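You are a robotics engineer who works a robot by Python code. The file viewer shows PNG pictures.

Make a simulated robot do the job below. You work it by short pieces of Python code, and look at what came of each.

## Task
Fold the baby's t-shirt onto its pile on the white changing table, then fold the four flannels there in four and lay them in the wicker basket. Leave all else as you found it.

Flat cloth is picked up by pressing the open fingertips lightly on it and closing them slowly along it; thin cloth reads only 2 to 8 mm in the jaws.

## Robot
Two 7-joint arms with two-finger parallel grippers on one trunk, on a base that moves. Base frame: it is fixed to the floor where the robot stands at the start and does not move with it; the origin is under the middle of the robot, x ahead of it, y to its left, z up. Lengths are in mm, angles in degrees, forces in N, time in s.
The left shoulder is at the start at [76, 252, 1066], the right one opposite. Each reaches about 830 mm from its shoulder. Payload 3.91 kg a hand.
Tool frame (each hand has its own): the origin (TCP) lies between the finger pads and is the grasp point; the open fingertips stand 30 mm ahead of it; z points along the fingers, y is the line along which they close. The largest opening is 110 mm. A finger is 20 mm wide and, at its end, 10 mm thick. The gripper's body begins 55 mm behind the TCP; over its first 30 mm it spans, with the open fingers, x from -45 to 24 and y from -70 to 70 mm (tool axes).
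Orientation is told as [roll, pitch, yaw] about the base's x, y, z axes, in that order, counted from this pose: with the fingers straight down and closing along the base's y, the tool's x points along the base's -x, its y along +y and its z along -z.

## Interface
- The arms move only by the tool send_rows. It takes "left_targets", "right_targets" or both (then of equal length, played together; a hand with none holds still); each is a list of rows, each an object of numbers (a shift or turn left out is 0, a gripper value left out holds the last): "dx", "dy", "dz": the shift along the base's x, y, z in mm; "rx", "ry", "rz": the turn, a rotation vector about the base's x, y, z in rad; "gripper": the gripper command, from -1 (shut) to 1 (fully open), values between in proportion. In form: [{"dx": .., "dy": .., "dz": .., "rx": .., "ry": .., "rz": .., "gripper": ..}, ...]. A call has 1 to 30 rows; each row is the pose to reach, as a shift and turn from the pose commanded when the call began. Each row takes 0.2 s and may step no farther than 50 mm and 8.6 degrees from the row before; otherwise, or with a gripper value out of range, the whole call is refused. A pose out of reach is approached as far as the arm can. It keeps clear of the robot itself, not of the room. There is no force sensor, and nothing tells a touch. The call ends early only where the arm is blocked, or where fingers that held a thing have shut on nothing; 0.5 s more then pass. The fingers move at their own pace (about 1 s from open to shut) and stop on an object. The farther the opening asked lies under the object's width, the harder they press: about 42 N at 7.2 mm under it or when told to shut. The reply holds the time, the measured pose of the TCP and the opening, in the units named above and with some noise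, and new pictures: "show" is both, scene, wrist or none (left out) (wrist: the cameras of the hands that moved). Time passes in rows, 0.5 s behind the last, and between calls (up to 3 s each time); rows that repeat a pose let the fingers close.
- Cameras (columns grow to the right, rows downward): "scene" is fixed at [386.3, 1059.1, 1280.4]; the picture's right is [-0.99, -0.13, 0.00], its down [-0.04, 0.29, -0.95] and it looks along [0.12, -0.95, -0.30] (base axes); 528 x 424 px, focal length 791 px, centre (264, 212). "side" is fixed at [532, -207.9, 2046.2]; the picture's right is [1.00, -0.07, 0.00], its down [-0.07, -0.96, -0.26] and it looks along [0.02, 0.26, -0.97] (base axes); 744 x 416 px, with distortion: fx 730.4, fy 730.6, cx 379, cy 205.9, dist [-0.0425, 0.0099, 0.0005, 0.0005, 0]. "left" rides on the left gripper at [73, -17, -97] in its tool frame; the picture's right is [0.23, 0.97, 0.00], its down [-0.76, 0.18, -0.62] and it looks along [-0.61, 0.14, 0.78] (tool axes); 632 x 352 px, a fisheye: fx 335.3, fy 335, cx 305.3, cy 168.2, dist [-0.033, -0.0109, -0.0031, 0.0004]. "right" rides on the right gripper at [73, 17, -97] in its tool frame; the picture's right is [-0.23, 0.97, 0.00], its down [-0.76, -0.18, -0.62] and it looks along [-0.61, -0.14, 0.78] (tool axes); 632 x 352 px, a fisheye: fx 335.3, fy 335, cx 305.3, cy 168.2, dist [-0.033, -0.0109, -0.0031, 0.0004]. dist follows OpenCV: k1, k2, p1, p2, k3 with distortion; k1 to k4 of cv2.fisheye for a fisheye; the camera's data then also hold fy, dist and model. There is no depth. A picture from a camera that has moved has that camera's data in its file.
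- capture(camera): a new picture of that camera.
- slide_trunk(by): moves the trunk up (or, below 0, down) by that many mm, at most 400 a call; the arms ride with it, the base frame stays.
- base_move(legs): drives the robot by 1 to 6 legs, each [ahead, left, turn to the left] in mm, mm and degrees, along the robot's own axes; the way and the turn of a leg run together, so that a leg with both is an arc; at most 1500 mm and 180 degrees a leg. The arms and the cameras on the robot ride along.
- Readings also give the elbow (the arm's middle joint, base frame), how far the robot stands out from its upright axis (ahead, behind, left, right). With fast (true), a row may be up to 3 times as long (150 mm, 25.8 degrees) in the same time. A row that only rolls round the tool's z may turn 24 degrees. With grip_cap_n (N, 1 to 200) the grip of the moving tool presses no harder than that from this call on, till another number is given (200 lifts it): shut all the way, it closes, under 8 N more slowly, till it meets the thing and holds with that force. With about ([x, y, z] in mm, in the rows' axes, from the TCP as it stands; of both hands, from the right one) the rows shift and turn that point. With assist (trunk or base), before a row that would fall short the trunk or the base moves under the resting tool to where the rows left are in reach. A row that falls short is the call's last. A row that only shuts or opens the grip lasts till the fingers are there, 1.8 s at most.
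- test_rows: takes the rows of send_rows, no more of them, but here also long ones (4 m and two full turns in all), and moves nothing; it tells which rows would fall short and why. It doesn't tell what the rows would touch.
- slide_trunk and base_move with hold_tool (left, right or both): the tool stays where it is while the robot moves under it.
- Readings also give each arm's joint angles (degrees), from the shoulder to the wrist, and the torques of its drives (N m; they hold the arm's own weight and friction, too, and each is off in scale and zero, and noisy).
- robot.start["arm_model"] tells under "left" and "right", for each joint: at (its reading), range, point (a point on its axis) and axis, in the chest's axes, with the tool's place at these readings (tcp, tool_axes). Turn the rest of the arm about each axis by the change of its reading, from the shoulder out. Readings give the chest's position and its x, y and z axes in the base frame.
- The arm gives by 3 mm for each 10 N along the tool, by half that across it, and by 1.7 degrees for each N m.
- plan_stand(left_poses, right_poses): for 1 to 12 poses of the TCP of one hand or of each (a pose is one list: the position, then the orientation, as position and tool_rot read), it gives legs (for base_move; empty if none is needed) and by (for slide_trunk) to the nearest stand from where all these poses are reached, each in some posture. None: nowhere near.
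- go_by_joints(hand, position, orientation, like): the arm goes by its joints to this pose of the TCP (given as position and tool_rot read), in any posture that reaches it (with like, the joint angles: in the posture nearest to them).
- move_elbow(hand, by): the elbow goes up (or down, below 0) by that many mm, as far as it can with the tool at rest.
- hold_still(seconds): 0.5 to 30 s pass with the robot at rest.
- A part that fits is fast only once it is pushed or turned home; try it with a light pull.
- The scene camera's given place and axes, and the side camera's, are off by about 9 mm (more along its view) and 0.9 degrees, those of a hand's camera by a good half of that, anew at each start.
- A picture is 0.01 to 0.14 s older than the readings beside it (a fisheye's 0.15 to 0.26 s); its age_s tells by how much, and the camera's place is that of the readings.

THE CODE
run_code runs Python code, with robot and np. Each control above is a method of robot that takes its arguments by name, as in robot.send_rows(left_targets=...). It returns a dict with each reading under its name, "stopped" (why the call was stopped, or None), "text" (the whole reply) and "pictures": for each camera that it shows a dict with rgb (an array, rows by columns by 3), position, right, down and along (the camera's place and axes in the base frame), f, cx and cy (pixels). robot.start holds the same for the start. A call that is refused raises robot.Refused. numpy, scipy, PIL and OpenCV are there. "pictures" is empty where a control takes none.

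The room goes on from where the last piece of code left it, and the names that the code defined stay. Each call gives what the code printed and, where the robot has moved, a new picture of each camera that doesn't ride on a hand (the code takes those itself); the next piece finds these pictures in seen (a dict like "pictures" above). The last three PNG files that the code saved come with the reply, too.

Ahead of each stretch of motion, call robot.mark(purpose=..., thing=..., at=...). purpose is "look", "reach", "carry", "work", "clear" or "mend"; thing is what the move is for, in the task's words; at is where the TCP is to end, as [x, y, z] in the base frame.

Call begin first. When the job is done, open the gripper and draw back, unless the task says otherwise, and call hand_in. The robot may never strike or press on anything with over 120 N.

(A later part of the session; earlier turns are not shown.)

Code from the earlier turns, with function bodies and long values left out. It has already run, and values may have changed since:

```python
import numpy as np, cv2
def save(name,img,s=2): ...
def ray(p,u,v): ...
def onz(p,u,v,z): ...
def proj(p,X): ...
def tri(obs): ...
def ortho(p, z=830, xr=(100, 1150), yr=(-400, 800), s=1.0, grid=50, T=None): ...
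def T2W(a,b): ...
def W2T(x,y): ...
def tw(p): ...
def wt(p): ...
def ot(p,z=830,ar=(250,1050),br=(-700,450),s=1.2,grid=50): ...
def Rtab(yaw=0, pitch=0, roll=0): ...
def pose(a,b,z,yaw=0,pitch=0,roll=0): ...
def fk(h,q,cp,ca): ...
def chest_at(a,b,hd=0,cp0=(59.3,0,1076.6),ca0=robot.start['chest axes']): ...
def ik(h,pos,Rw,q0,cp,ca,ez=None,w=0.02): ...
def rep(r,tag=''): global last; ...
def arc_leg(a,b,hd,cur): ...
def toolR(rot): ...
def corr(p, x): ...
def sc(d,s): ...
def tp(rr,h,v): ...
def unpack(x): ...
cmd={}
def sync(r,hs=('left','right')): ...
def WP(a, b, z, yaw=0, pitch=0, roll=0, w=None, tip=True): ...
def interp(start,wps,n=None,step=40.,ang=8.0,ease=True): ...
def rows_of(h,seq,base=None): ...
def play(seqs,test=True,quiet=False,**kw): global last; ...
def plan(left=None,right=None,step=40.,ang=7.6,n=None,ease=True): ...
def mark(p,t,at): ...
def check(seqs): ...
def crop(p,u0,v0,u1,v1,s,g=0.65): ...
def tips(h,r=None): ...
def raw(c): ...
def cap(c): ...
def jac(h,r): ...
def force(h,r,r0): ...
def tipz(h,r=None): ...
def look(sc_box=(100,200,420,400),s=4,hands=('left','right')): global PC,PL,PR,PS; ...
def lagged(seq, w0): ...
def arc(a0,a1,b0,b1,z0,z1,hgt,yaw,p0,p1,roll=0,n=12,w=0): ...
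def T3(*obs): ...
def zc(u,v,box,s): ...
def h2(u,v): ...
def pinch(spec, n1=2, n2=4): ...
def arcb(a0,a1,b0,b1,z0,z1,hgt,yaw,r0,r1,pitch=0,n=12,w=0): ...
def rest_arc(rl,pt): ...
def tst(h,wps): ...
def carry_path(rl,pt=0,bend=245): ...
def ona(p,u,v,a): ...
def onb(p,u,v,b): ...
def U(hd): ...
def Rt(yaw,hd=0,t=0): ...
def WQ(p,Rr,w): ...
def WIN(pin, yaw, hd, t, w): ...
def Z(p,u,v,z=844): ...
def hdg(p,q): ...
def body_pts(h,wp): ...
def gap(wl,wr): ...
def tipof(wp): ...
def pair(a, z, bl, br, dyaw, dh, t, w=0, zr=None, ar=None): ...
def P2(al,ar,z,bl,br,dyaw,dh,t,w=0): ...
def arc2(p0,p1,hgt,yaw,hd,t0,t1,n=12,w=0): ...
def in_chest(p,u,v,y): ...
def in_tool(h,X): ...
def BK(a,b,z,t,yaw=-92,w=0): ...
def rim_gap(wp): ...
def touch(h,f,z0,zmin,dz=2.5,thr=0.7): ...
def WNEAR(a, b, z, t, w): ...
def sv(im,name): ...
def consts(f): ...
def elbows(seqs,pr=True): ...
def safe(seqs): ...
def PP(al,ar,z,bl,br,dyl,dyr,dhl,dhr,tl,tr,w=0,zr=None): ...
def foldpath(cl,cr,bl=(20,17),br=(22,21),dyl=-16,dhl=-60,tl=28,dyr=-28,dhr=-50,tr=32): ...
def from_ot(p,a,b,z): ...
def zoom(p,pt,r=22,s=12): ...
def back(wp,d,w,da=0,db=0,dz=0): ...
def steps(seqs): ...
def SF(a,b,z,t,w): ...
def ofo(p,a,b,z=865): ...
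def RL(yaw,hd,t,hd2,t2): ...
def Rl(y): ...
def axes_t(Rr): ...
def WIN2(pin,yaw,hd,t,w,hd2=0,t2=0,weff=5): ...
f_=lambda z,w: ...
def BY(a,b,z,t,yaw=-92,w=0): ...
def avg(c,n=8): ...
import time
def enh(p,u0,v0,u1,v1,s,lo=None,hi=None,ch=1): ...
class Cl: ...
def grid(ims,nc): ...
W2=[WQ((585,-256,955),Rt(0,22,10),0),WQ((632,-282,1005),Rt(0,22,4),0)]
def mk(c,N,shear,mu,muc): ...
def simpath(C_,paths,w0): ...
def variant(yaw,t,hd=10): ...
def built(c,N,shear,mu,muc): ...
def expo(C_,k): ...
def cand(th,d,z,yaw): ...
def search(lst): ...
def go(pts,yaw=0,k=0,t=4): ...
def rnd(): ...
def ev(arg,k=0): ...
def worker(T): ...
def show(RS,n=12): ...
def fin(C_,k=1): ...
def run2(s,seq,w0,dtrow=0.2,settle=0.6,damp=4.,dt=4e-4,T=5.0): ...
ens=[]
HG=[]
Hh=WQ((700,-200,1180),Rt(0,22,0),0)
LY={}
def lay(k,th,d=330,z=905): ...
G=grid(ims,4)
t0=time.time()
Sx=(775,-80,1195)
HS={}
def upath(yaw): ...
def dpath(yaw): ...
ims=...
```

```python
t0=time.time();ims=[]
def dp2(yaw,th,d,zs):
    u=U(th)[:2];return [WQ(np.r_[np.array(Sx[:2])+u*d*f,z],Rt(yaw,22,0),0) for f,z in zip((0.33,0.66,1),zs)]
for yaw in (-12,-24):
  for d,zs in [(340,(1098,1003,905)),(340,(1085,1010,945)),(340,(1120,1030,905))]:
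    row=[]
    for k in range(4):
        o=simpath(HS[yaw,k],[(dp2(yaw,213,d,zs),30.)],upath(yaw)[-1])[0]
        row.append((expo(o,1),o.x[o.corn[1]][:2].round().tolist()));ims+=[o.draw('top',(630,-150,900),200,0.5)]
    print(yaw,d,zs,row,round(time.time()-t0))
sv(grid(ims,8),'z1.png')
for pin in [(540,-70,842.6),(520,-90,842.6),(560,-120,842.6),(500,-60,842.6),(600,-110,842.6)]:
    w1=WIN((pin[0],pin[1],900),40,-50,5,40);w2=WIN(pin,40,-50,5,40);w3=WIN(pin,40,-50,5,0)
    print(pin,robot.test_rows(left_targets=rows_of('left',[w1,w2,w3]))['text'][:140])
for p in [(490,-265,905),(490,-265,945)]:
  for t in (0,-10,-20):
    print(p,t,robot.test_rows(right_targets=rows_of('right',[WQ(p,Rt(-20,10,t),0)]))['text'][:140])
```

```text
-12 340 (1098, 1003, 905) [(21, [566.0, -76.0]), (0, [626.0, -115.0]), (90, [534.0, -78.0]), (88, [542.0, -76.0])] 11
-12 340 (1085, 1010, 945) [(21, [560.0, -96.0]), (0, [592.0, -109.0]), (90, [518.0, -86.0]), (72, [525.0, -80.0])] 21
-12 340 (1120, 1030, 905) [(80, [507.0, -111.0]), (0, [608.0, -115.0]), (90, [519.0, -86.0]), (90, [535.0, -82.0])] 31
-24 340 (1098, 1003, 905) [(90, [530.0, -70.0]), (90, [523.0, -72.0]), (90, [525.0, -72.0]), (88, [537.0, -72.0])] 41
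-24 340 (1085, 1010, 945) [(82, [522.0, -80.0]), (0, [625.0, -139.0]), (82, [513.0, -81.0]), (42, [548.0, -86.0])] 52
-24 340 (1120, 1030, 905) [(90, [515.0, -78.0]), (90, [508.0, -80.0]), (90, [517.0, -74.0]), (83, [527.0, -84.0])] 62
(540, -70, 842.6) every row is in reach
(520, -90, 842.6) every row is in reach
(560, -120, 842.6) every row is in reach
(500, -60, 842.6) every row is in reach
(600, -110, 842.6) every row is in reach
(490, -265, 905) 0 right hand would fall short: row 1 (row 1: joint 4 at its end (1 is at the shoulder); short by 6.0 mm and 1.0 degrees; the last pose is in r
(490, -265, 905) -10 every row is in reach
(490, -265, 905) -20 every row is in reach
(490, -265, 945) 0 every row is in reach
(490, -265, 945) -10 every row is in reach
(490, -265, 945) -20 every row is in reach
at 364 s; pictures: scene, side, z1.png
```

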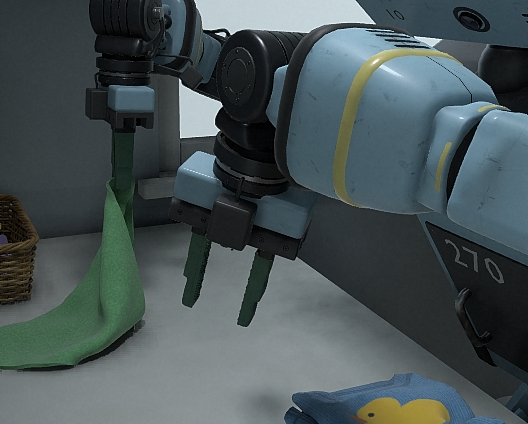

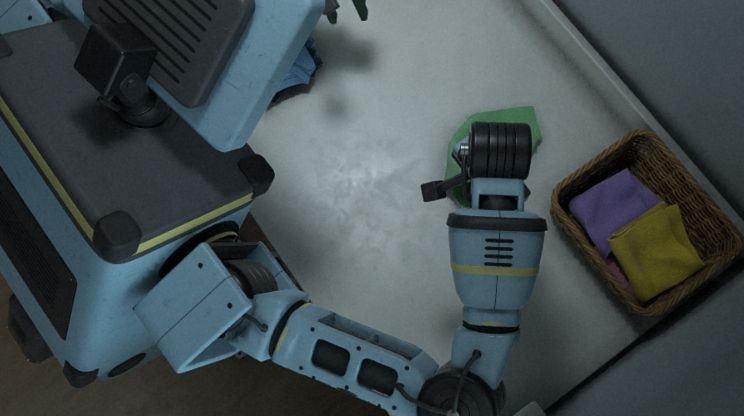

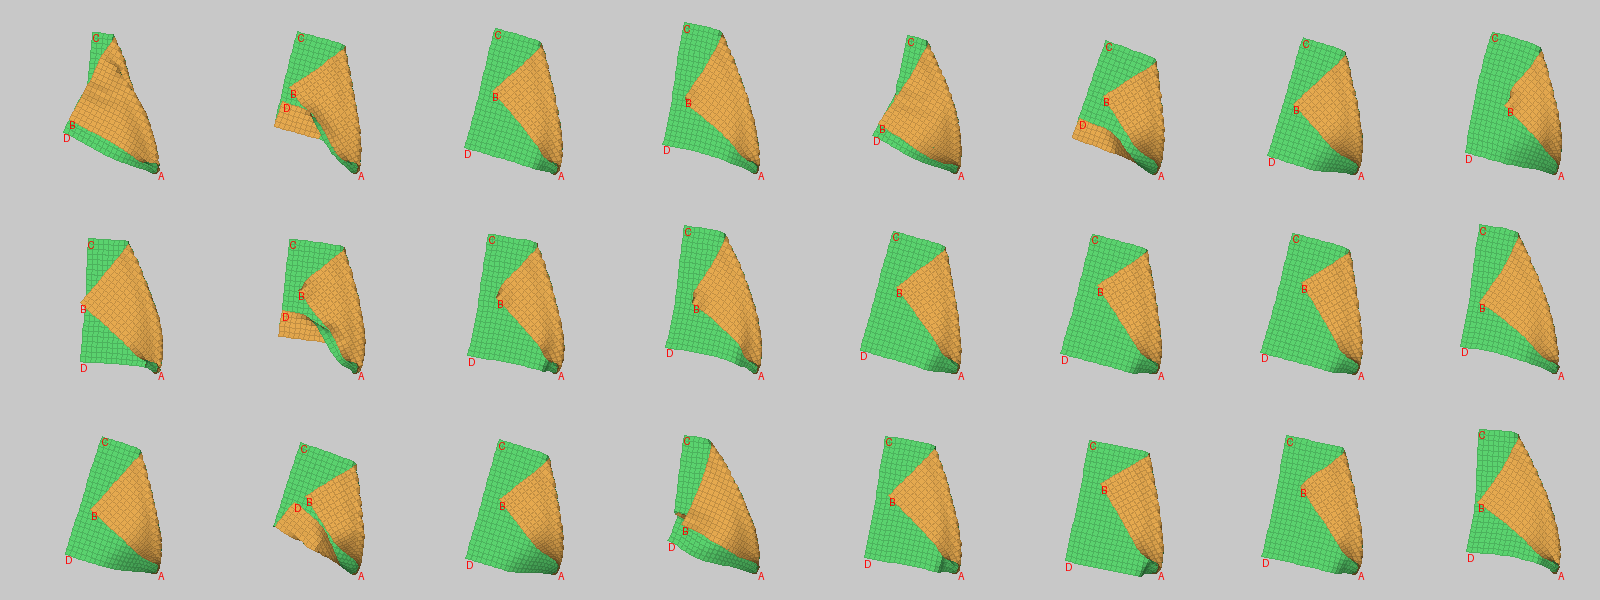

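```python
wps=upath(-24)
s=plan(right=wps,step=32.)
steps(s);elbows(s);safe(s);check(s)
print('gap',min(gap(cmd['left'],w) for w in s['right']))
mark('work','green flannel',wps[-1])
play(s)
PC=avg('scene',4);PS=avg('side',4);PL=avg('left',4);PR=avg('right',4)
sv(crop(PR,0,0,632,352,2,0.8),'right.png');sv(crop(PL,0,0,632,352,2,0.8),'left.png')
sv(crop(PC,0,0,300,424,2.5,0.8),'z1.png')
```

```text
right 11 max step 31.3 ang 2.7
right (432,-489,1136) (447,-474,1150) (462,-457,1165) (476,-435,1180) (489,-412,1196) (498,-385,1215) (506,-354,1232) (512,-318,1247) (516,-278,1259) (516,-228,1267) (514,-158,1262)
right 11 err 2.7 q [163, -5, -146, 18, -24, 114, -137] elbow b -490.0 -158.0 z 1136.0 end [ 515. -158. 1262.]
every row is in reach
gap 143.37308374434642
 t=367.2 stop=None
  left: T[635.4, 82.3, 1014.5] w=41.0 q=[136, 26, -84, 105, -79, 83, -50] el=[521, 419, 1146] tq=[23.04, 0.34, 9.83, -2.44, -0.12, -0.26]
  right: T[773.9, -79.9, 1223.9] w=2.7 q=[161, -6, -145, 14, -26, 116, -137] el=[519, -152, 1253] tq=[18.2, 3.16, 0.52, -4.98, -0.15, 0.08]
at 369 s; pictures: scene, side, right.png, left.png, z1.png
```

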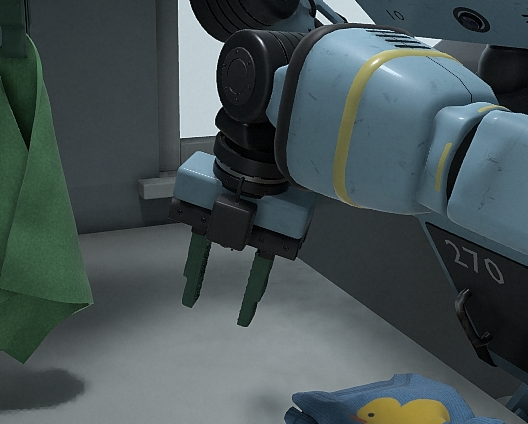

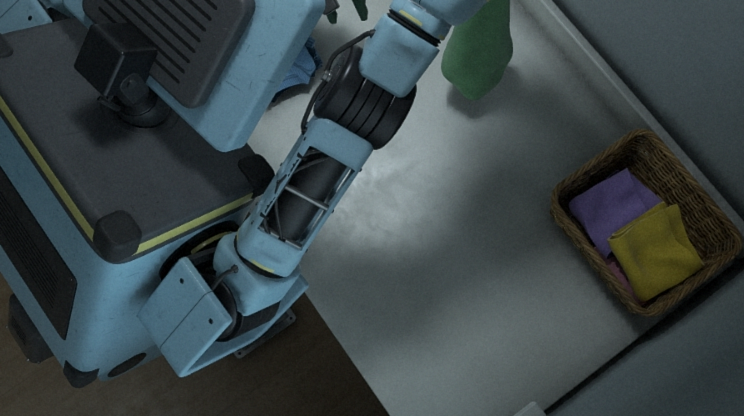

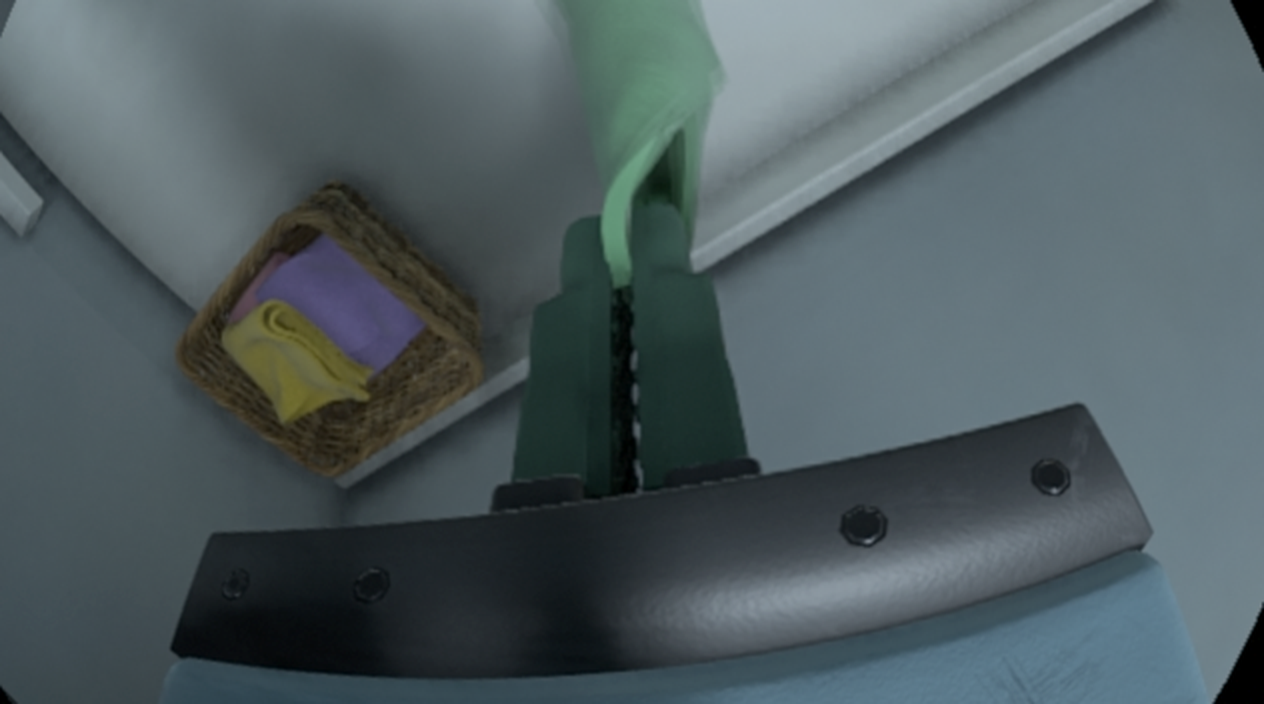

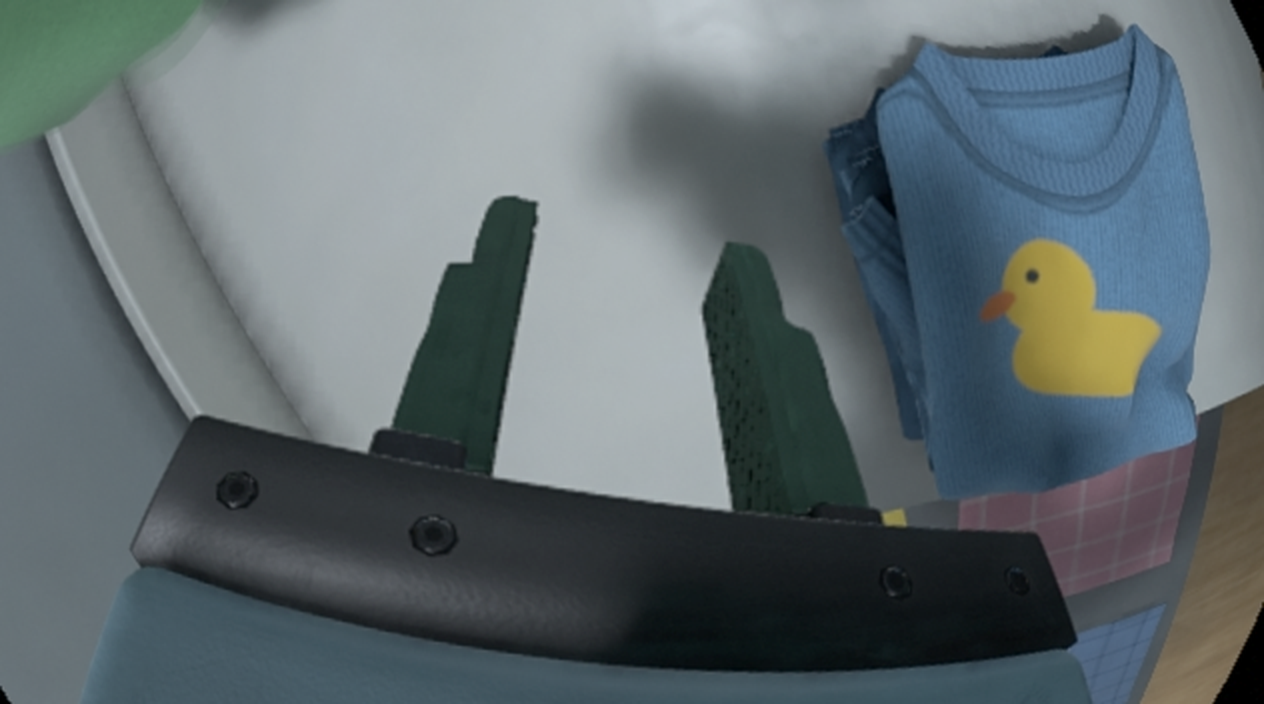

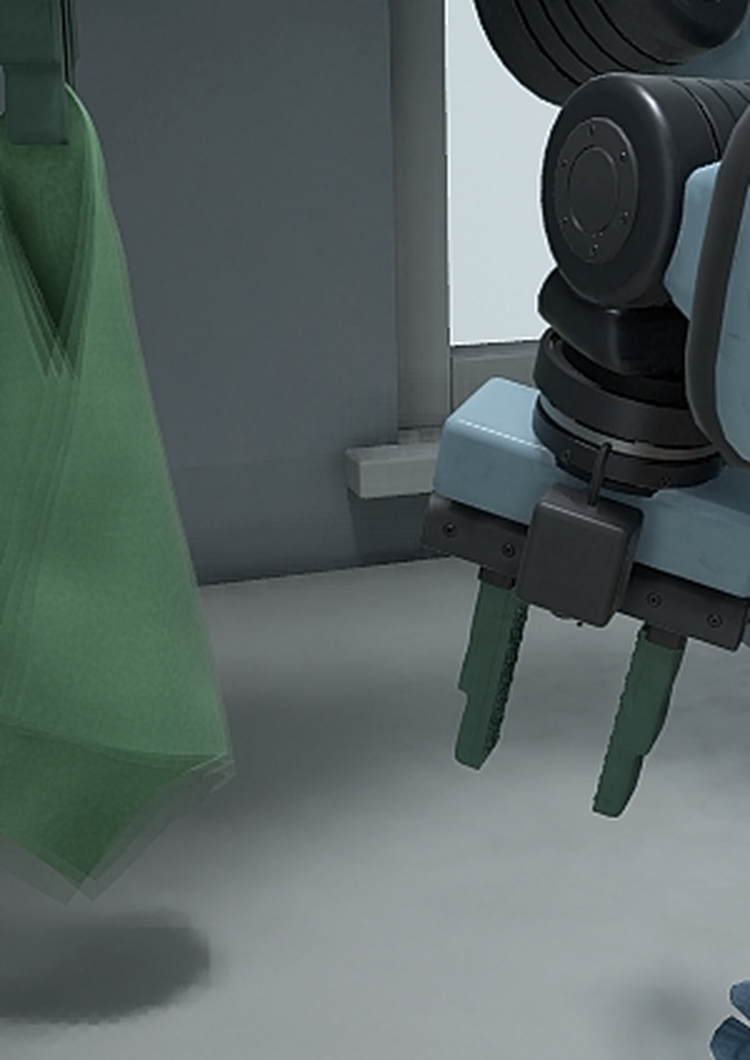

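```python
u=U(213)[:2]
wps=[WQ(np.r_[np.array(Sx[:2])+u*340*f,z],Rt(-24,10,t),0) for f,z,t in zip((0.33,0.66,1),(1103,1010,910),(0,0,-8))]
s=plan(right=wps,step=30.)
steps(s);elbows(s);check(s);print('gap',min(gap(cmd['left'],w) for w in s['right']))
for k in range(4):
    o=HS[-24,k].copy().run(s['right'],cmd['right']);print(expo(o,1),o.x[o.corn].round().tolist())
PC=cap('scene');sv(crop(PC,0,0,200,424,2.5,0.7),'z1.png')
```

```text
right 15 max step 32.7 ang 1.7
right (494,-209,1294) (490,-258,1294) (485,-295,1290) (479,-327,1283) (471,-356,1274) (463,-383,1264) (453,-407,1252) (442,-429,1239) (430,-450,1225) (418,-467,1210) (408,-482,1196) (397,-495,1181) (386,-506,1166) (374,-516,1150) (362,-525,1134)
right 15 err 0.0 q [166, 74, -124, 139, -69, 92, -91] elbow b -525.0 -210.0 z 1135.0 end [ 363. -525. 1135.]
every row is in reach
gap 126.83602271125213
90 [[494.0, -265.0, 937.0], [523.0, -72.0, 842.0], [762.0, -132.0, 842.0], [658.0, -149.0, 847.0]]
0 [[494.0, -265.0, 937.0], [620.0, -102.0, 847.0], [760.0, -134.0, 842.0], [663.0, -177.0, 847.0]]
90 [[494.0, -265.0, 937.0], [523.0, -72.0, 842.0], [761.0, -135.0, 842.0], [662.0, -153.0, 847.0]]
83 [[494.0, -265.0, 937.0], [534.0, -76.0, 842.0], [778.0, -110.0, 842.0], [621.0, -106.0, 847.0]]
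at 375 s; pictures: scene, side, z1.png
```

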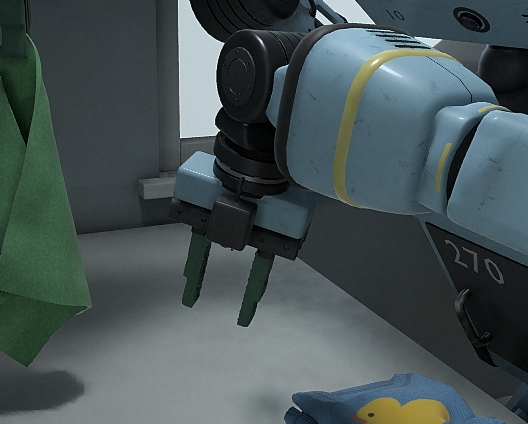

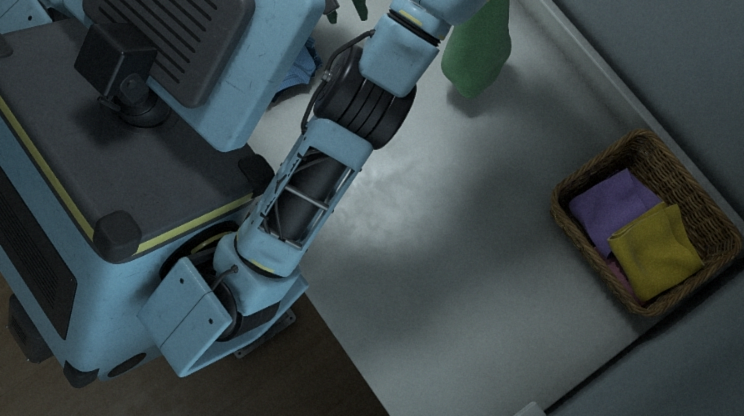

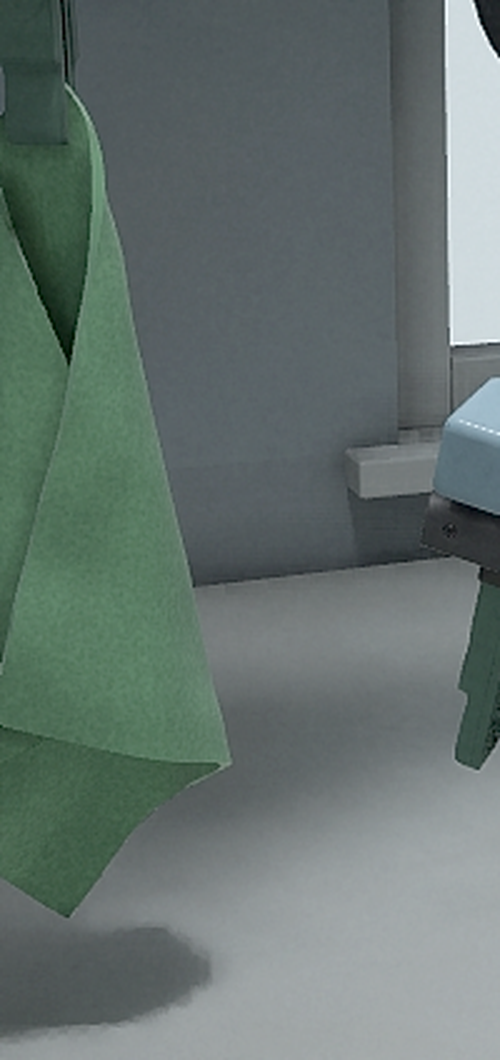

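```python
t0=time.time()
def dp3(th,d,zs,yaws,ts=(0,0,-8)):
    u=U(th)[:2];return [WQ(np.r_[np.array(Sx[:2])+u*d*f,z],Rt(y,10,t),0) for f,z,y,t in zip((0.33,0.66,1),zs,yaws,ts)]
VAR={'a':dp3(213,340,(1120,1030,905),(-24,-24,-24)),'b':dp3(213,340,(1112,1020,905),(-32,-32,-32)),'c':dp3(213,340,(1112,1020,905),(-24,-10,5)),
     'd':dp3(213,340,(1112,1020,905),(-28,-45,-60)),'e':dp3(220,350,(1112,1020,905),(-24,-24,-24)),'f':dp3(213,340,(1135,1050,905),(-28,-28,-28))}
for n_,w in VAR.items():
    ss=plan(right=w,step=30.)['right'];row=[]
    for k in range(4):
        o=HS[-24,k].copy().run(ss,cmd['right']);row.append((expo(o,1),o.x[o.corn[1]][:2].round().tolist()))
    print(n_,row,round(time.time()-t0))
```

```text
a [(90, [515.0, -79.0]), (90, [510.0, -79.0]), (90, [516.0, -74.0]), (87, [527.0, -84.0])] 11
b [(90, [521.0, -69.0]), (90, [517.0, -70.0]), (90, [521.0, -69.0]), (90, [529.0, -80.0])] 22
c [(90, [519.0, -76.0]), (90, [516.0, -78.0]), (90, [520.0, -78.0]), (88, [528.0, -86.0])] 34
d [(41, [561.0, -71.0]), (90, [518.0, -70.0]), (90, [523.0, -68.0]), (90, [530.0, -79.0])] 45
e [(0, [624.0, -130.0]), (90, [507.0, -106.0]), (90, [513.0, -103.0]), (90, [525.0, -108.0])] 58
f [(90, [494.0, -94.0]), (0, [626.0, -120.0]), (90, [496.0, -87.0]), (80, [516.0, -102.0])] 70
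at 375 s; pictures: none, as the robot has not moved
```

```python
wps=dp3(213,340,(1113,1021,905),(-30,-30,-30))
s=plan(right=wps,step=30.)
steps(s);safe(s);check(s)
mark('work','green flannel',wps[-1])
play(s)
PC=avg('scene',3);PS=avg('side',3);PL=avg('left',3);PR=avg('right',3)
sv(crop(PR,0,0,632,352,2,0.8),'right.png')
sv(crop(PC,0,150,400,424,3,0.8),'z1.png')
sv(ot(PS,845,(420,860),(-360,80),2.2),'z2.png')
```

```text
right 15 max step 33.1 ang 1.6
right 15 err 0.0 q [165, 74, -123, 140, -70, 92, -85] elbow b -526.0 -212.0 z 1131.0 end [ 364. -526. 1131.]
every row is in reach
 t=380.5 stop=None
  left: T[635.4, 82.4, 1014.3] w=41.0 q=[136, 26, -84, 105, -79, 83, -50] el=[521, 419, 1146] tq=[23.12, 0.27, 9.33, -1.5, -0.15, -0.15]
  right: T[494.0, -264.1, 934.7] w=2.7 q=[148, 76, -106, 140, -72, 96, -84] el=[368, -528, 1107] tq=[8.87, -5.22, 5.47, -0.92, 0.15, 0.24]
at 381 s; pictures: scene, side, right.png, z1.png, z2.png
```

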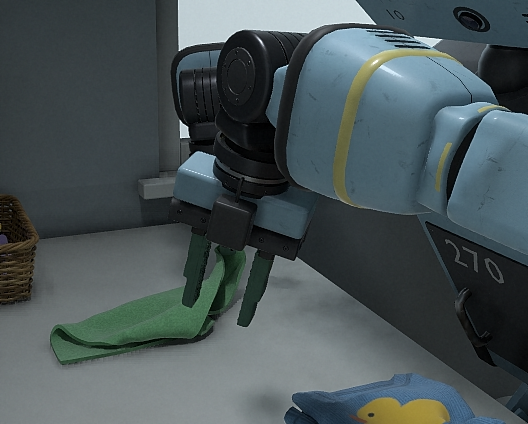

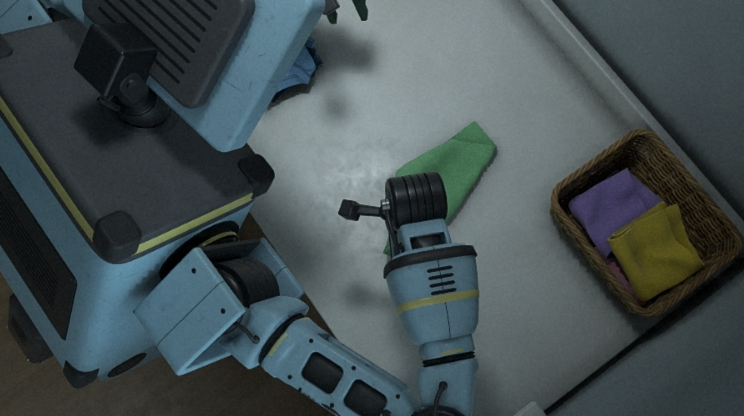

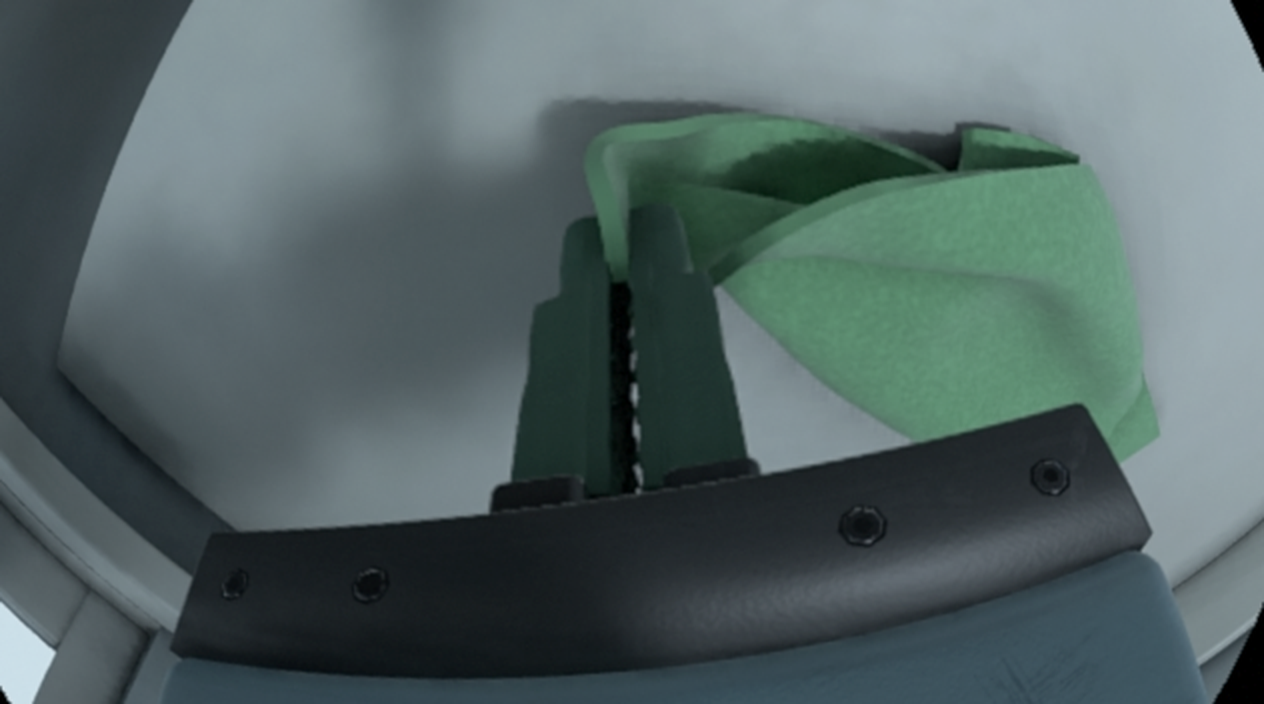

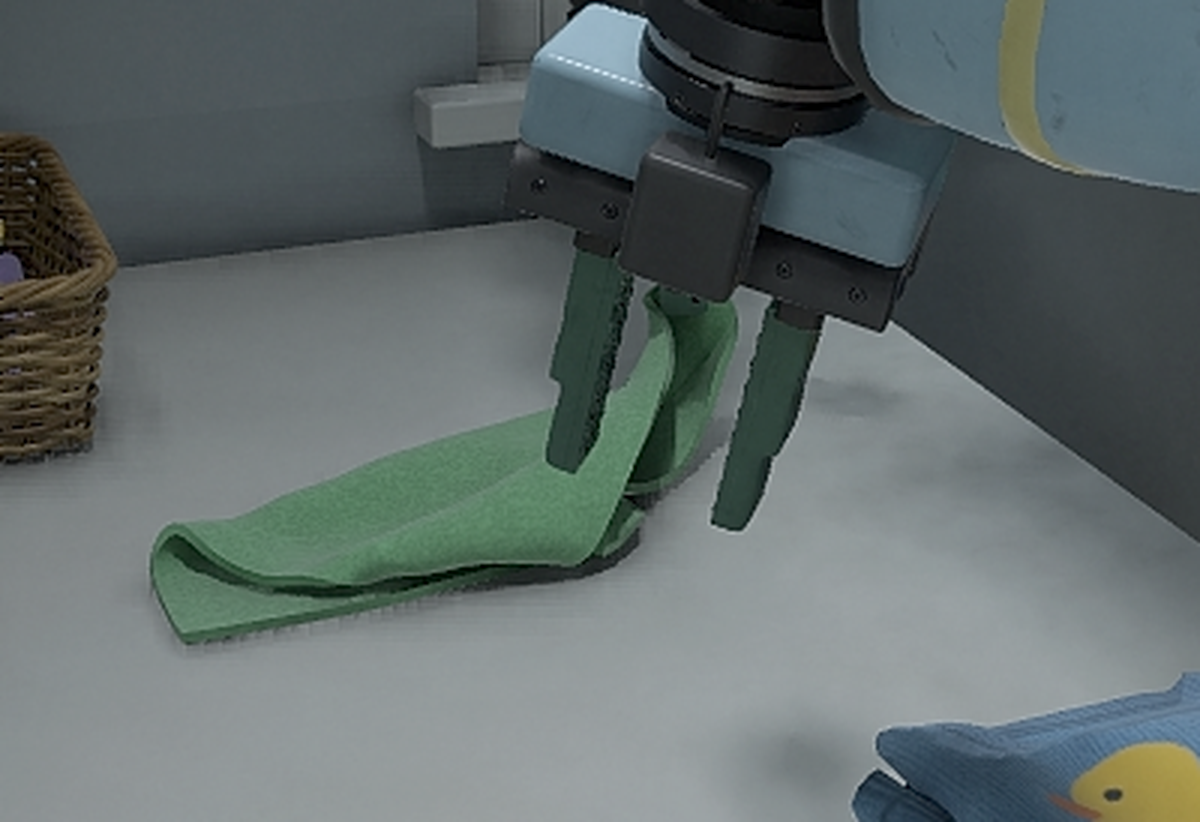

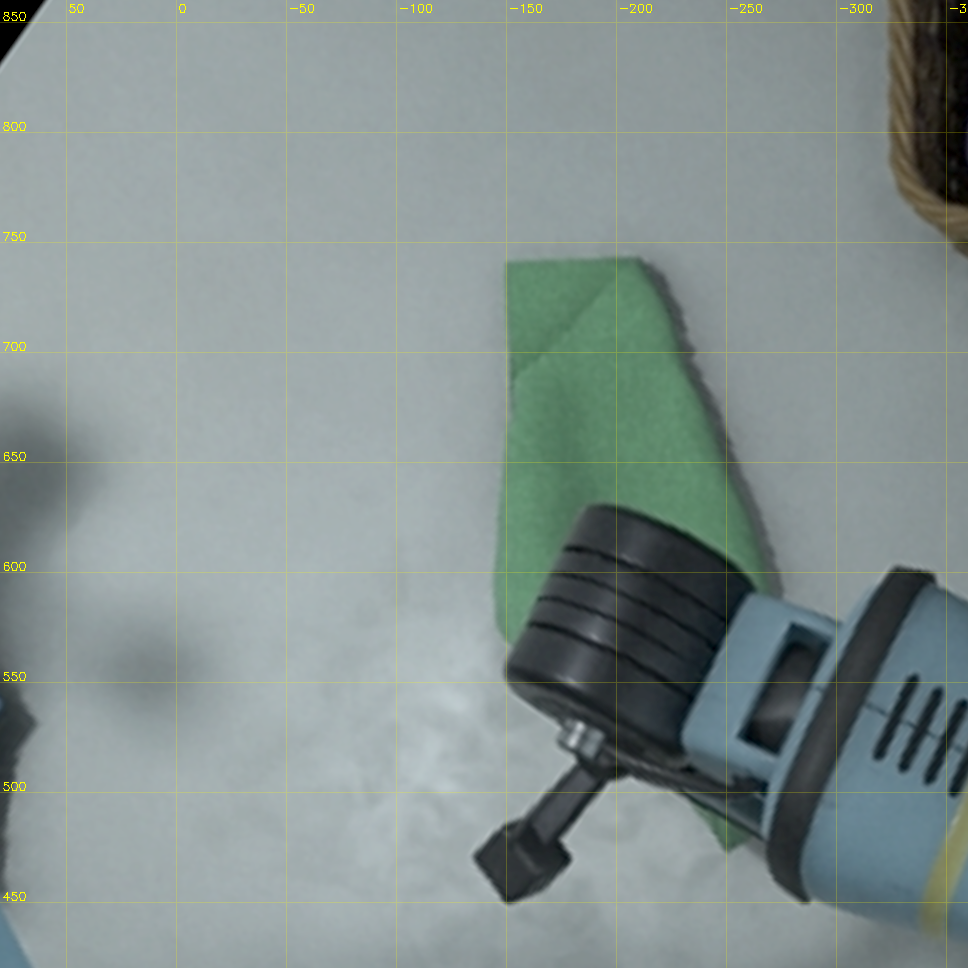

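```python
PC=avg('scene',12);PR=avg('right',10)
sv(enh(PR,410,45,590,135,8,10,150),'z1.png')
sv(enh(PC,140,290,240,360,13,15,130),'z2.png')
sv(enh(PC,40,300,200,375,9,15,130),'z3.png')
for (u,v) in [(965,130),(1078,158),(1088,168),(948,170),(958,168),(860,135),(740,118),(1158,435),(1140,370)]:
    print((u,v),[Z(PR,u,v,z).round().tolist() for z in (845,855,865)])
```

```text
(965, 130) [[543.0, -180.0, 845.0], [538.0, -181.0, 855.0], [533.0, -183.0, 865.0]]
(1078, 158) [[576.0, -147.0, 845.0], [569.0, -151.0, 855.0], [562.0, -154.0, 865.0]]
(1088, 168) [[581.0, -145.0, 845.0], [574.0, -149.0, 855.0], [567.0, -152.0, 865.0]]
(948, 170) [[551.0, -192.0, 845.0], [545.0, -193.0, 855.0], [540.0, -194.0, 865.0]]
(958, 168) [[552.0, -188.0, 845.0], [547.0, -190.0, 855.0], [541.0, -191.0, 865.0]]
(860, 135) [[524.0, -209.0, 845.0], [520.0, -209.0, 855.0], [516.0, -210.0, 865.0]]
(740, 118) [[498.0, -235.0, 845.0], [495.0, -234.0, 855.0], [493.0, -233.0, 865.0]]
(1158, 435) [[736.0, -151.0, 845.0], [721.0, -154.0, 855.0], [706.0, -158.0, 865.0]]
(1140, 370) [[684.0, -153.0, 845.0], [672.0, -156.0, 855.0], [660.0, -159.0, 865.0]]
at 381 s; pictures: z1.png, z2.png, z3.png
```

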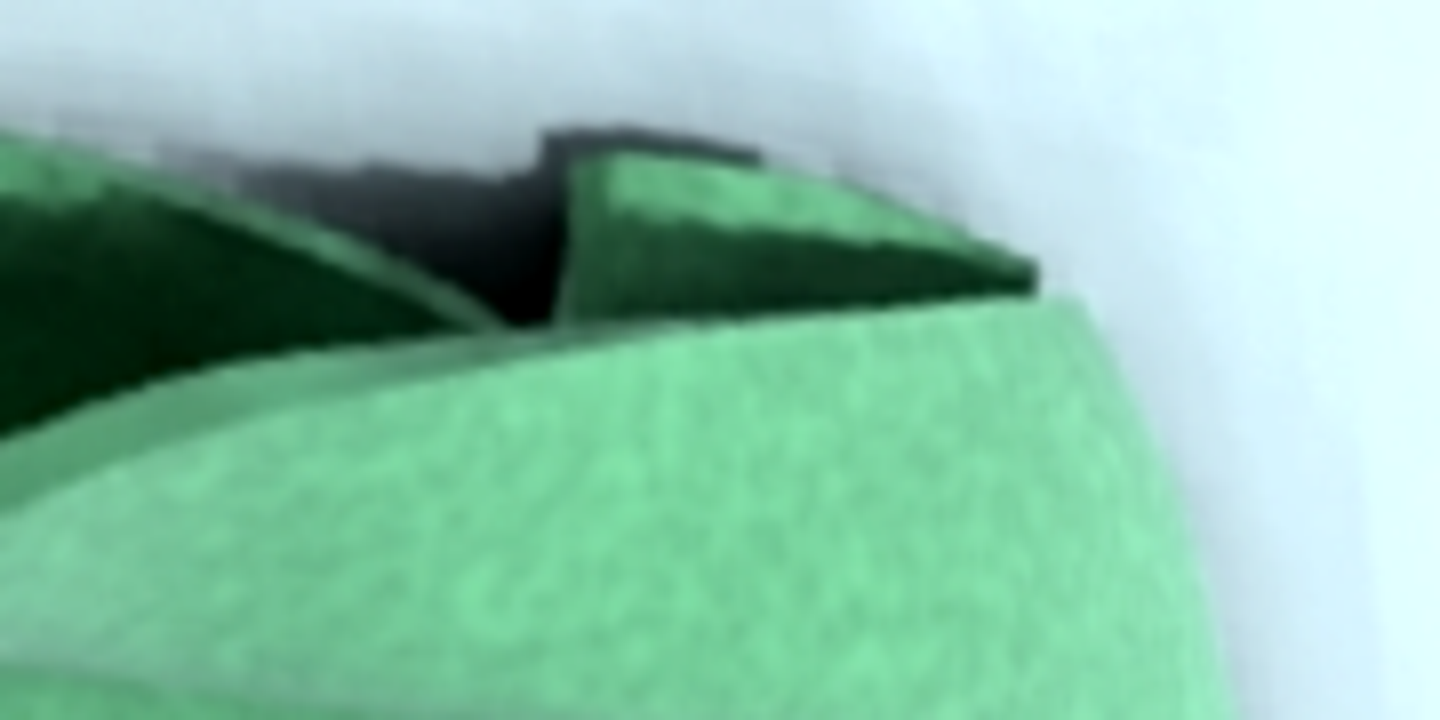

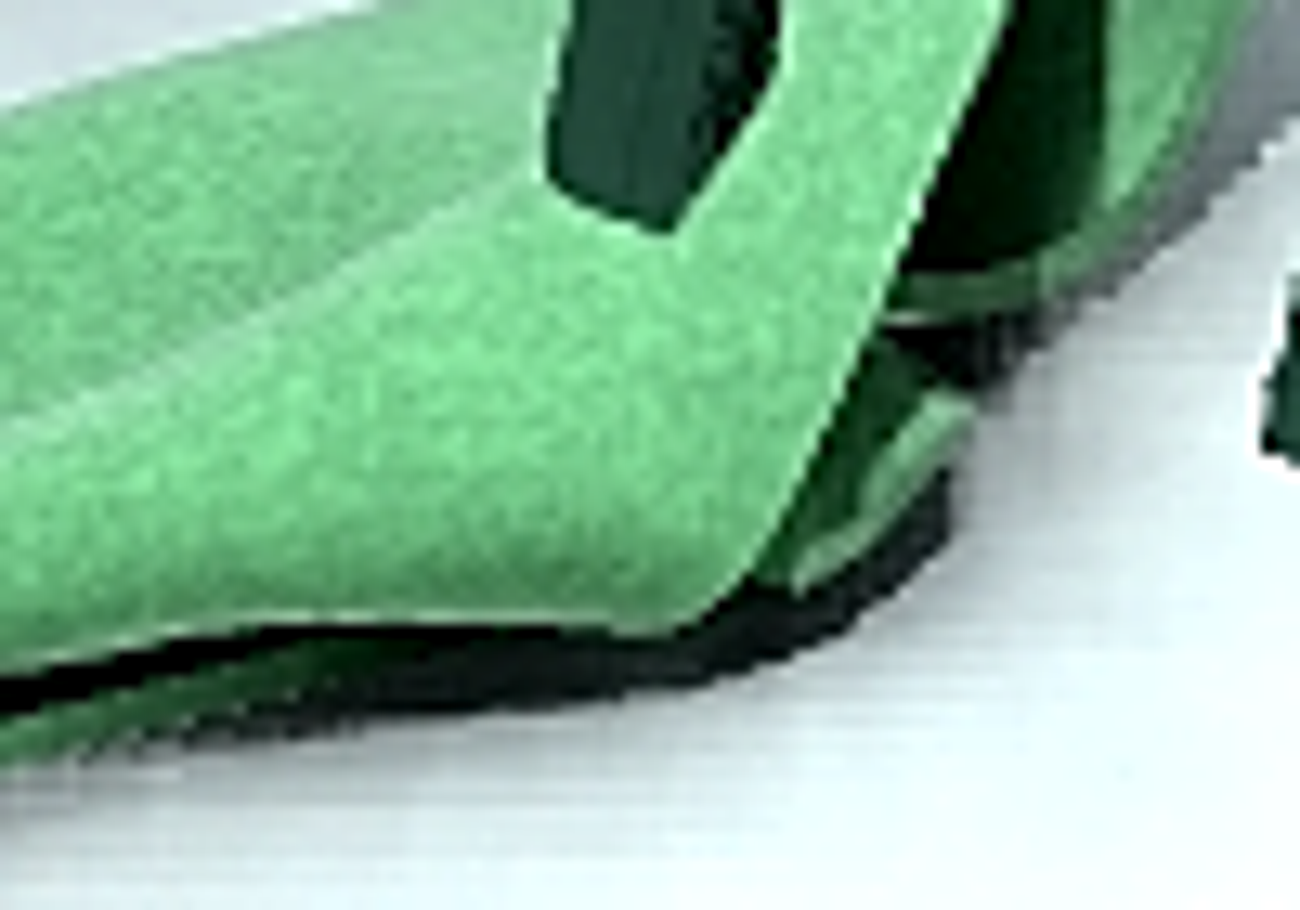

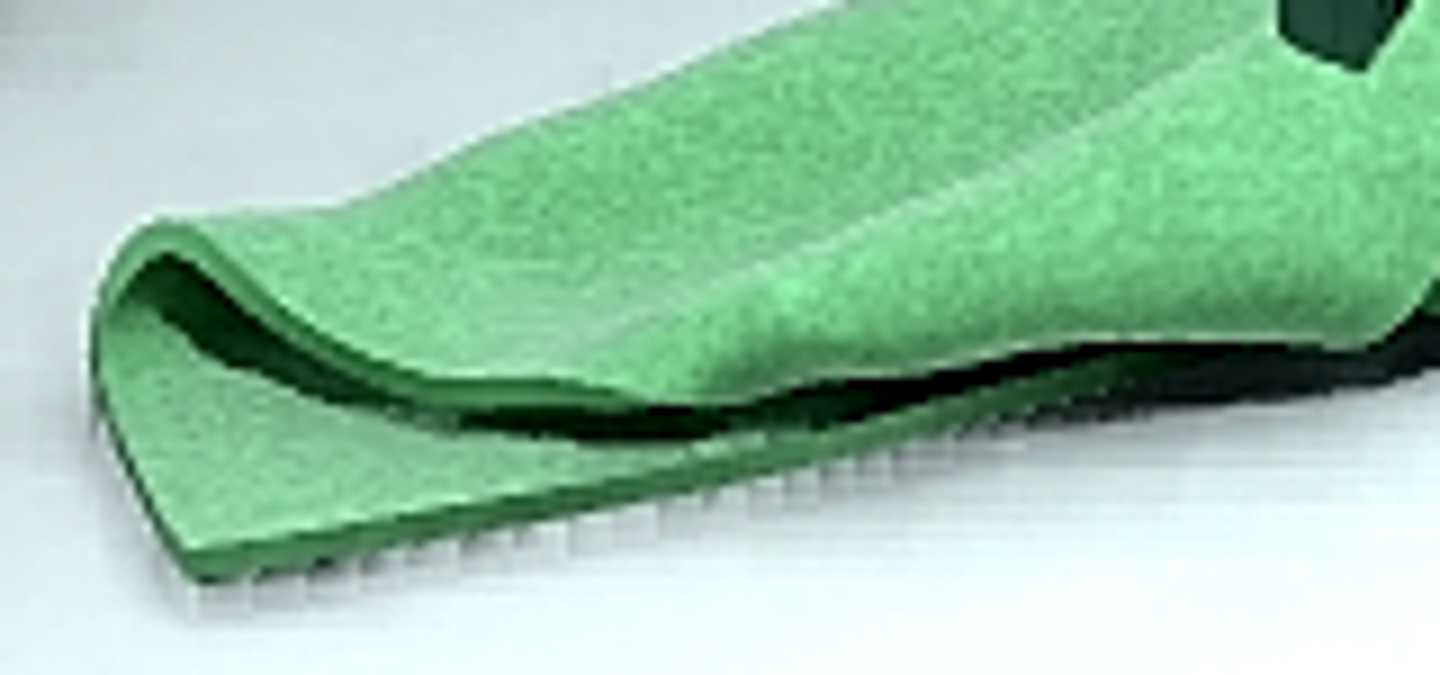

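```python
wps=[WQ((520,-320,918),Rt(-40,10,-4),0),WQ((562,-378,905),Rt(-50,40,6),0)]
s=plan(right=wps,step=20.)
steps(s);elbows(s);check(s)
for pin,yaw,hd in [((565,-180,842.6),90,0),((555,-195,842.6),60,-30),((525,-185,842.6),45,-45),((570,-200,842.6),60,-30)]:
  for t2 in (0,12,20):
    f=lambda z,w:WIN2((pin[0],pin[1],z),yaw,hd,5,w,hd-90,t2)
    tt=robot.test_rows(left_targets=rows_of('left',[f(900,40),f(pin[2],40),f(pin[2],0)]))['text'];print(pin,yaw,t2,tt[:130])
    if 'every row' in tt:break
```

```text
right 7 max step 21.1 ang 4.0
right (355,-533,1102) (343,-537,1097) (331,-541,1091) (317,-544,1083) (304,-547,1076) (293,-549,1070) (285,-550,1065)
right 7 err 0.0 q [150, 93, -106, 126, -84, 94, -93] elbow b -550.0 -533.0 z 1065.0 end [ 285. -550. 1065.]
every row is in reach
(565, -180, 842.6) 90 0 left hand would fall short: row 1, 2, 3 (row 1: the arm would meet the robot's body; short by 82.0 mm and 12.0 degrees; no clear p
(565, -180, 842.6) 90 12 left hand would fall short: row 1, 2, 3 (row 1: the arm would meet the robot's body; short by 36.0 mm and 5.0 degrees; no clear po
(565, -180, 842.6) 90 20 every row is in reach
(555, -195, 842.6) 60 0 left hand would fall short: row 1, 2, 3 (row 1: the arm would meet the robot's body; short by 74.0 mm and 3.0 degrees; no clear po
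(555, -195, 842.6) 60 12 left hand would fall short: row 1, 2, 3 (row 1: the arm would meet the robot's body; short by 35.0 mm and 2.0 degrees; no clear po
(555, -195, 842.6) 60 20 every row is in reach
(525, -185, 842.6) 45 0 left hand would fall short: row 1, 2, 3 (row 1: the arm would meet the robot's body; short by 61.0 mm and 3.0 degrees; no clear po
(525, -185, 842.6) 45 12 left hand would fall short: row 1, 2, 3 (row 1: the arm would meet the robot's body; short by 21.0 mm and 1.0 degrees; no clear po
(525, -185, 842.6) 45 20 every row is in reach
(570, -200, 842.6) 60 0 left hand would fall short: row 1, 2, 3 (row 1: the arm would meet the robot's body; short by 80.0 mm and 3.0 degrees; no clear po
(570, -200, 842.6) 60 12 left hand would fall short: row 1, 2, 3 (row 1: the arm would meet the robot's body; short by 39.0 mm and 2.0 degrees; no clear po
(570, -200, 842.6) 60 20 every row is in reach
at 381 s; pictures: scene, side
```

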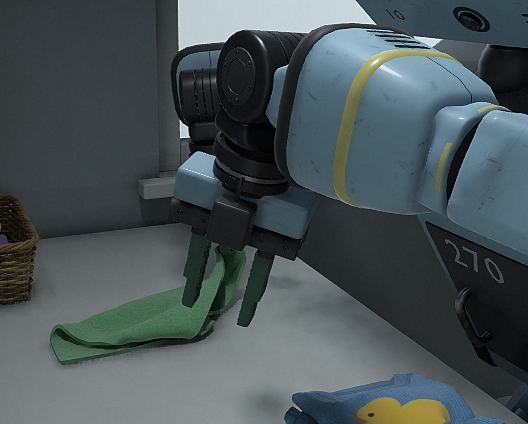

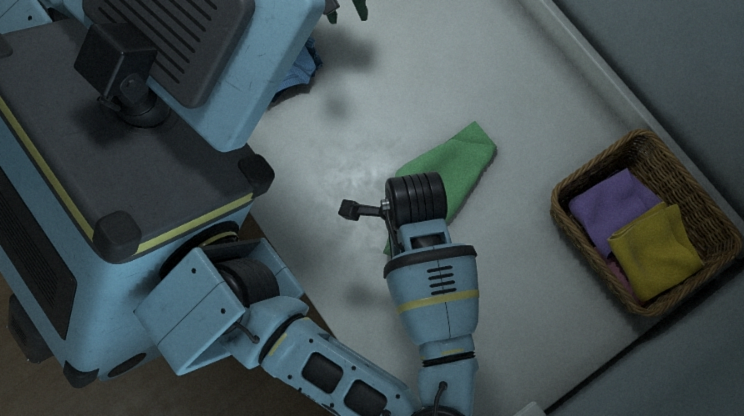

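```python
safe(s);mark('work','green flannel',wps[-1])
play(s)
PC=avg('scene',6);PS=avg('side',6);PR=avg('right',4)
sv(crop(PR,0,0,632,352,2,0.8),'right.png')
sv(enh(PC,30,230,260,380,6,15,130),'z1.png')
sv(ot(PS,845,(440,800),(-400,-60),2.8),'z2.png')
```

```text
t=382.4 stop=None
  left: T[635.4, 82.4, 1014.3] w=41.0 q=[136, 26, -84, 105, -79, 83, -50] el=[521, 419, 1146] tq=[23.2, 0.18, 9.19, -1.76, -0.15, -0.16]
  right: T[560.2, -380.7, 935.0] w=2.7 q=[146, 92, -102, 126, -84, 94, -93] el=[286, -550, 1066] tq=[7.06, -5.35, 6.22, -0.08, -0.08, -0.09]
at 382 s; pictures: scene, side, right.png, z1.png, z2.png
```

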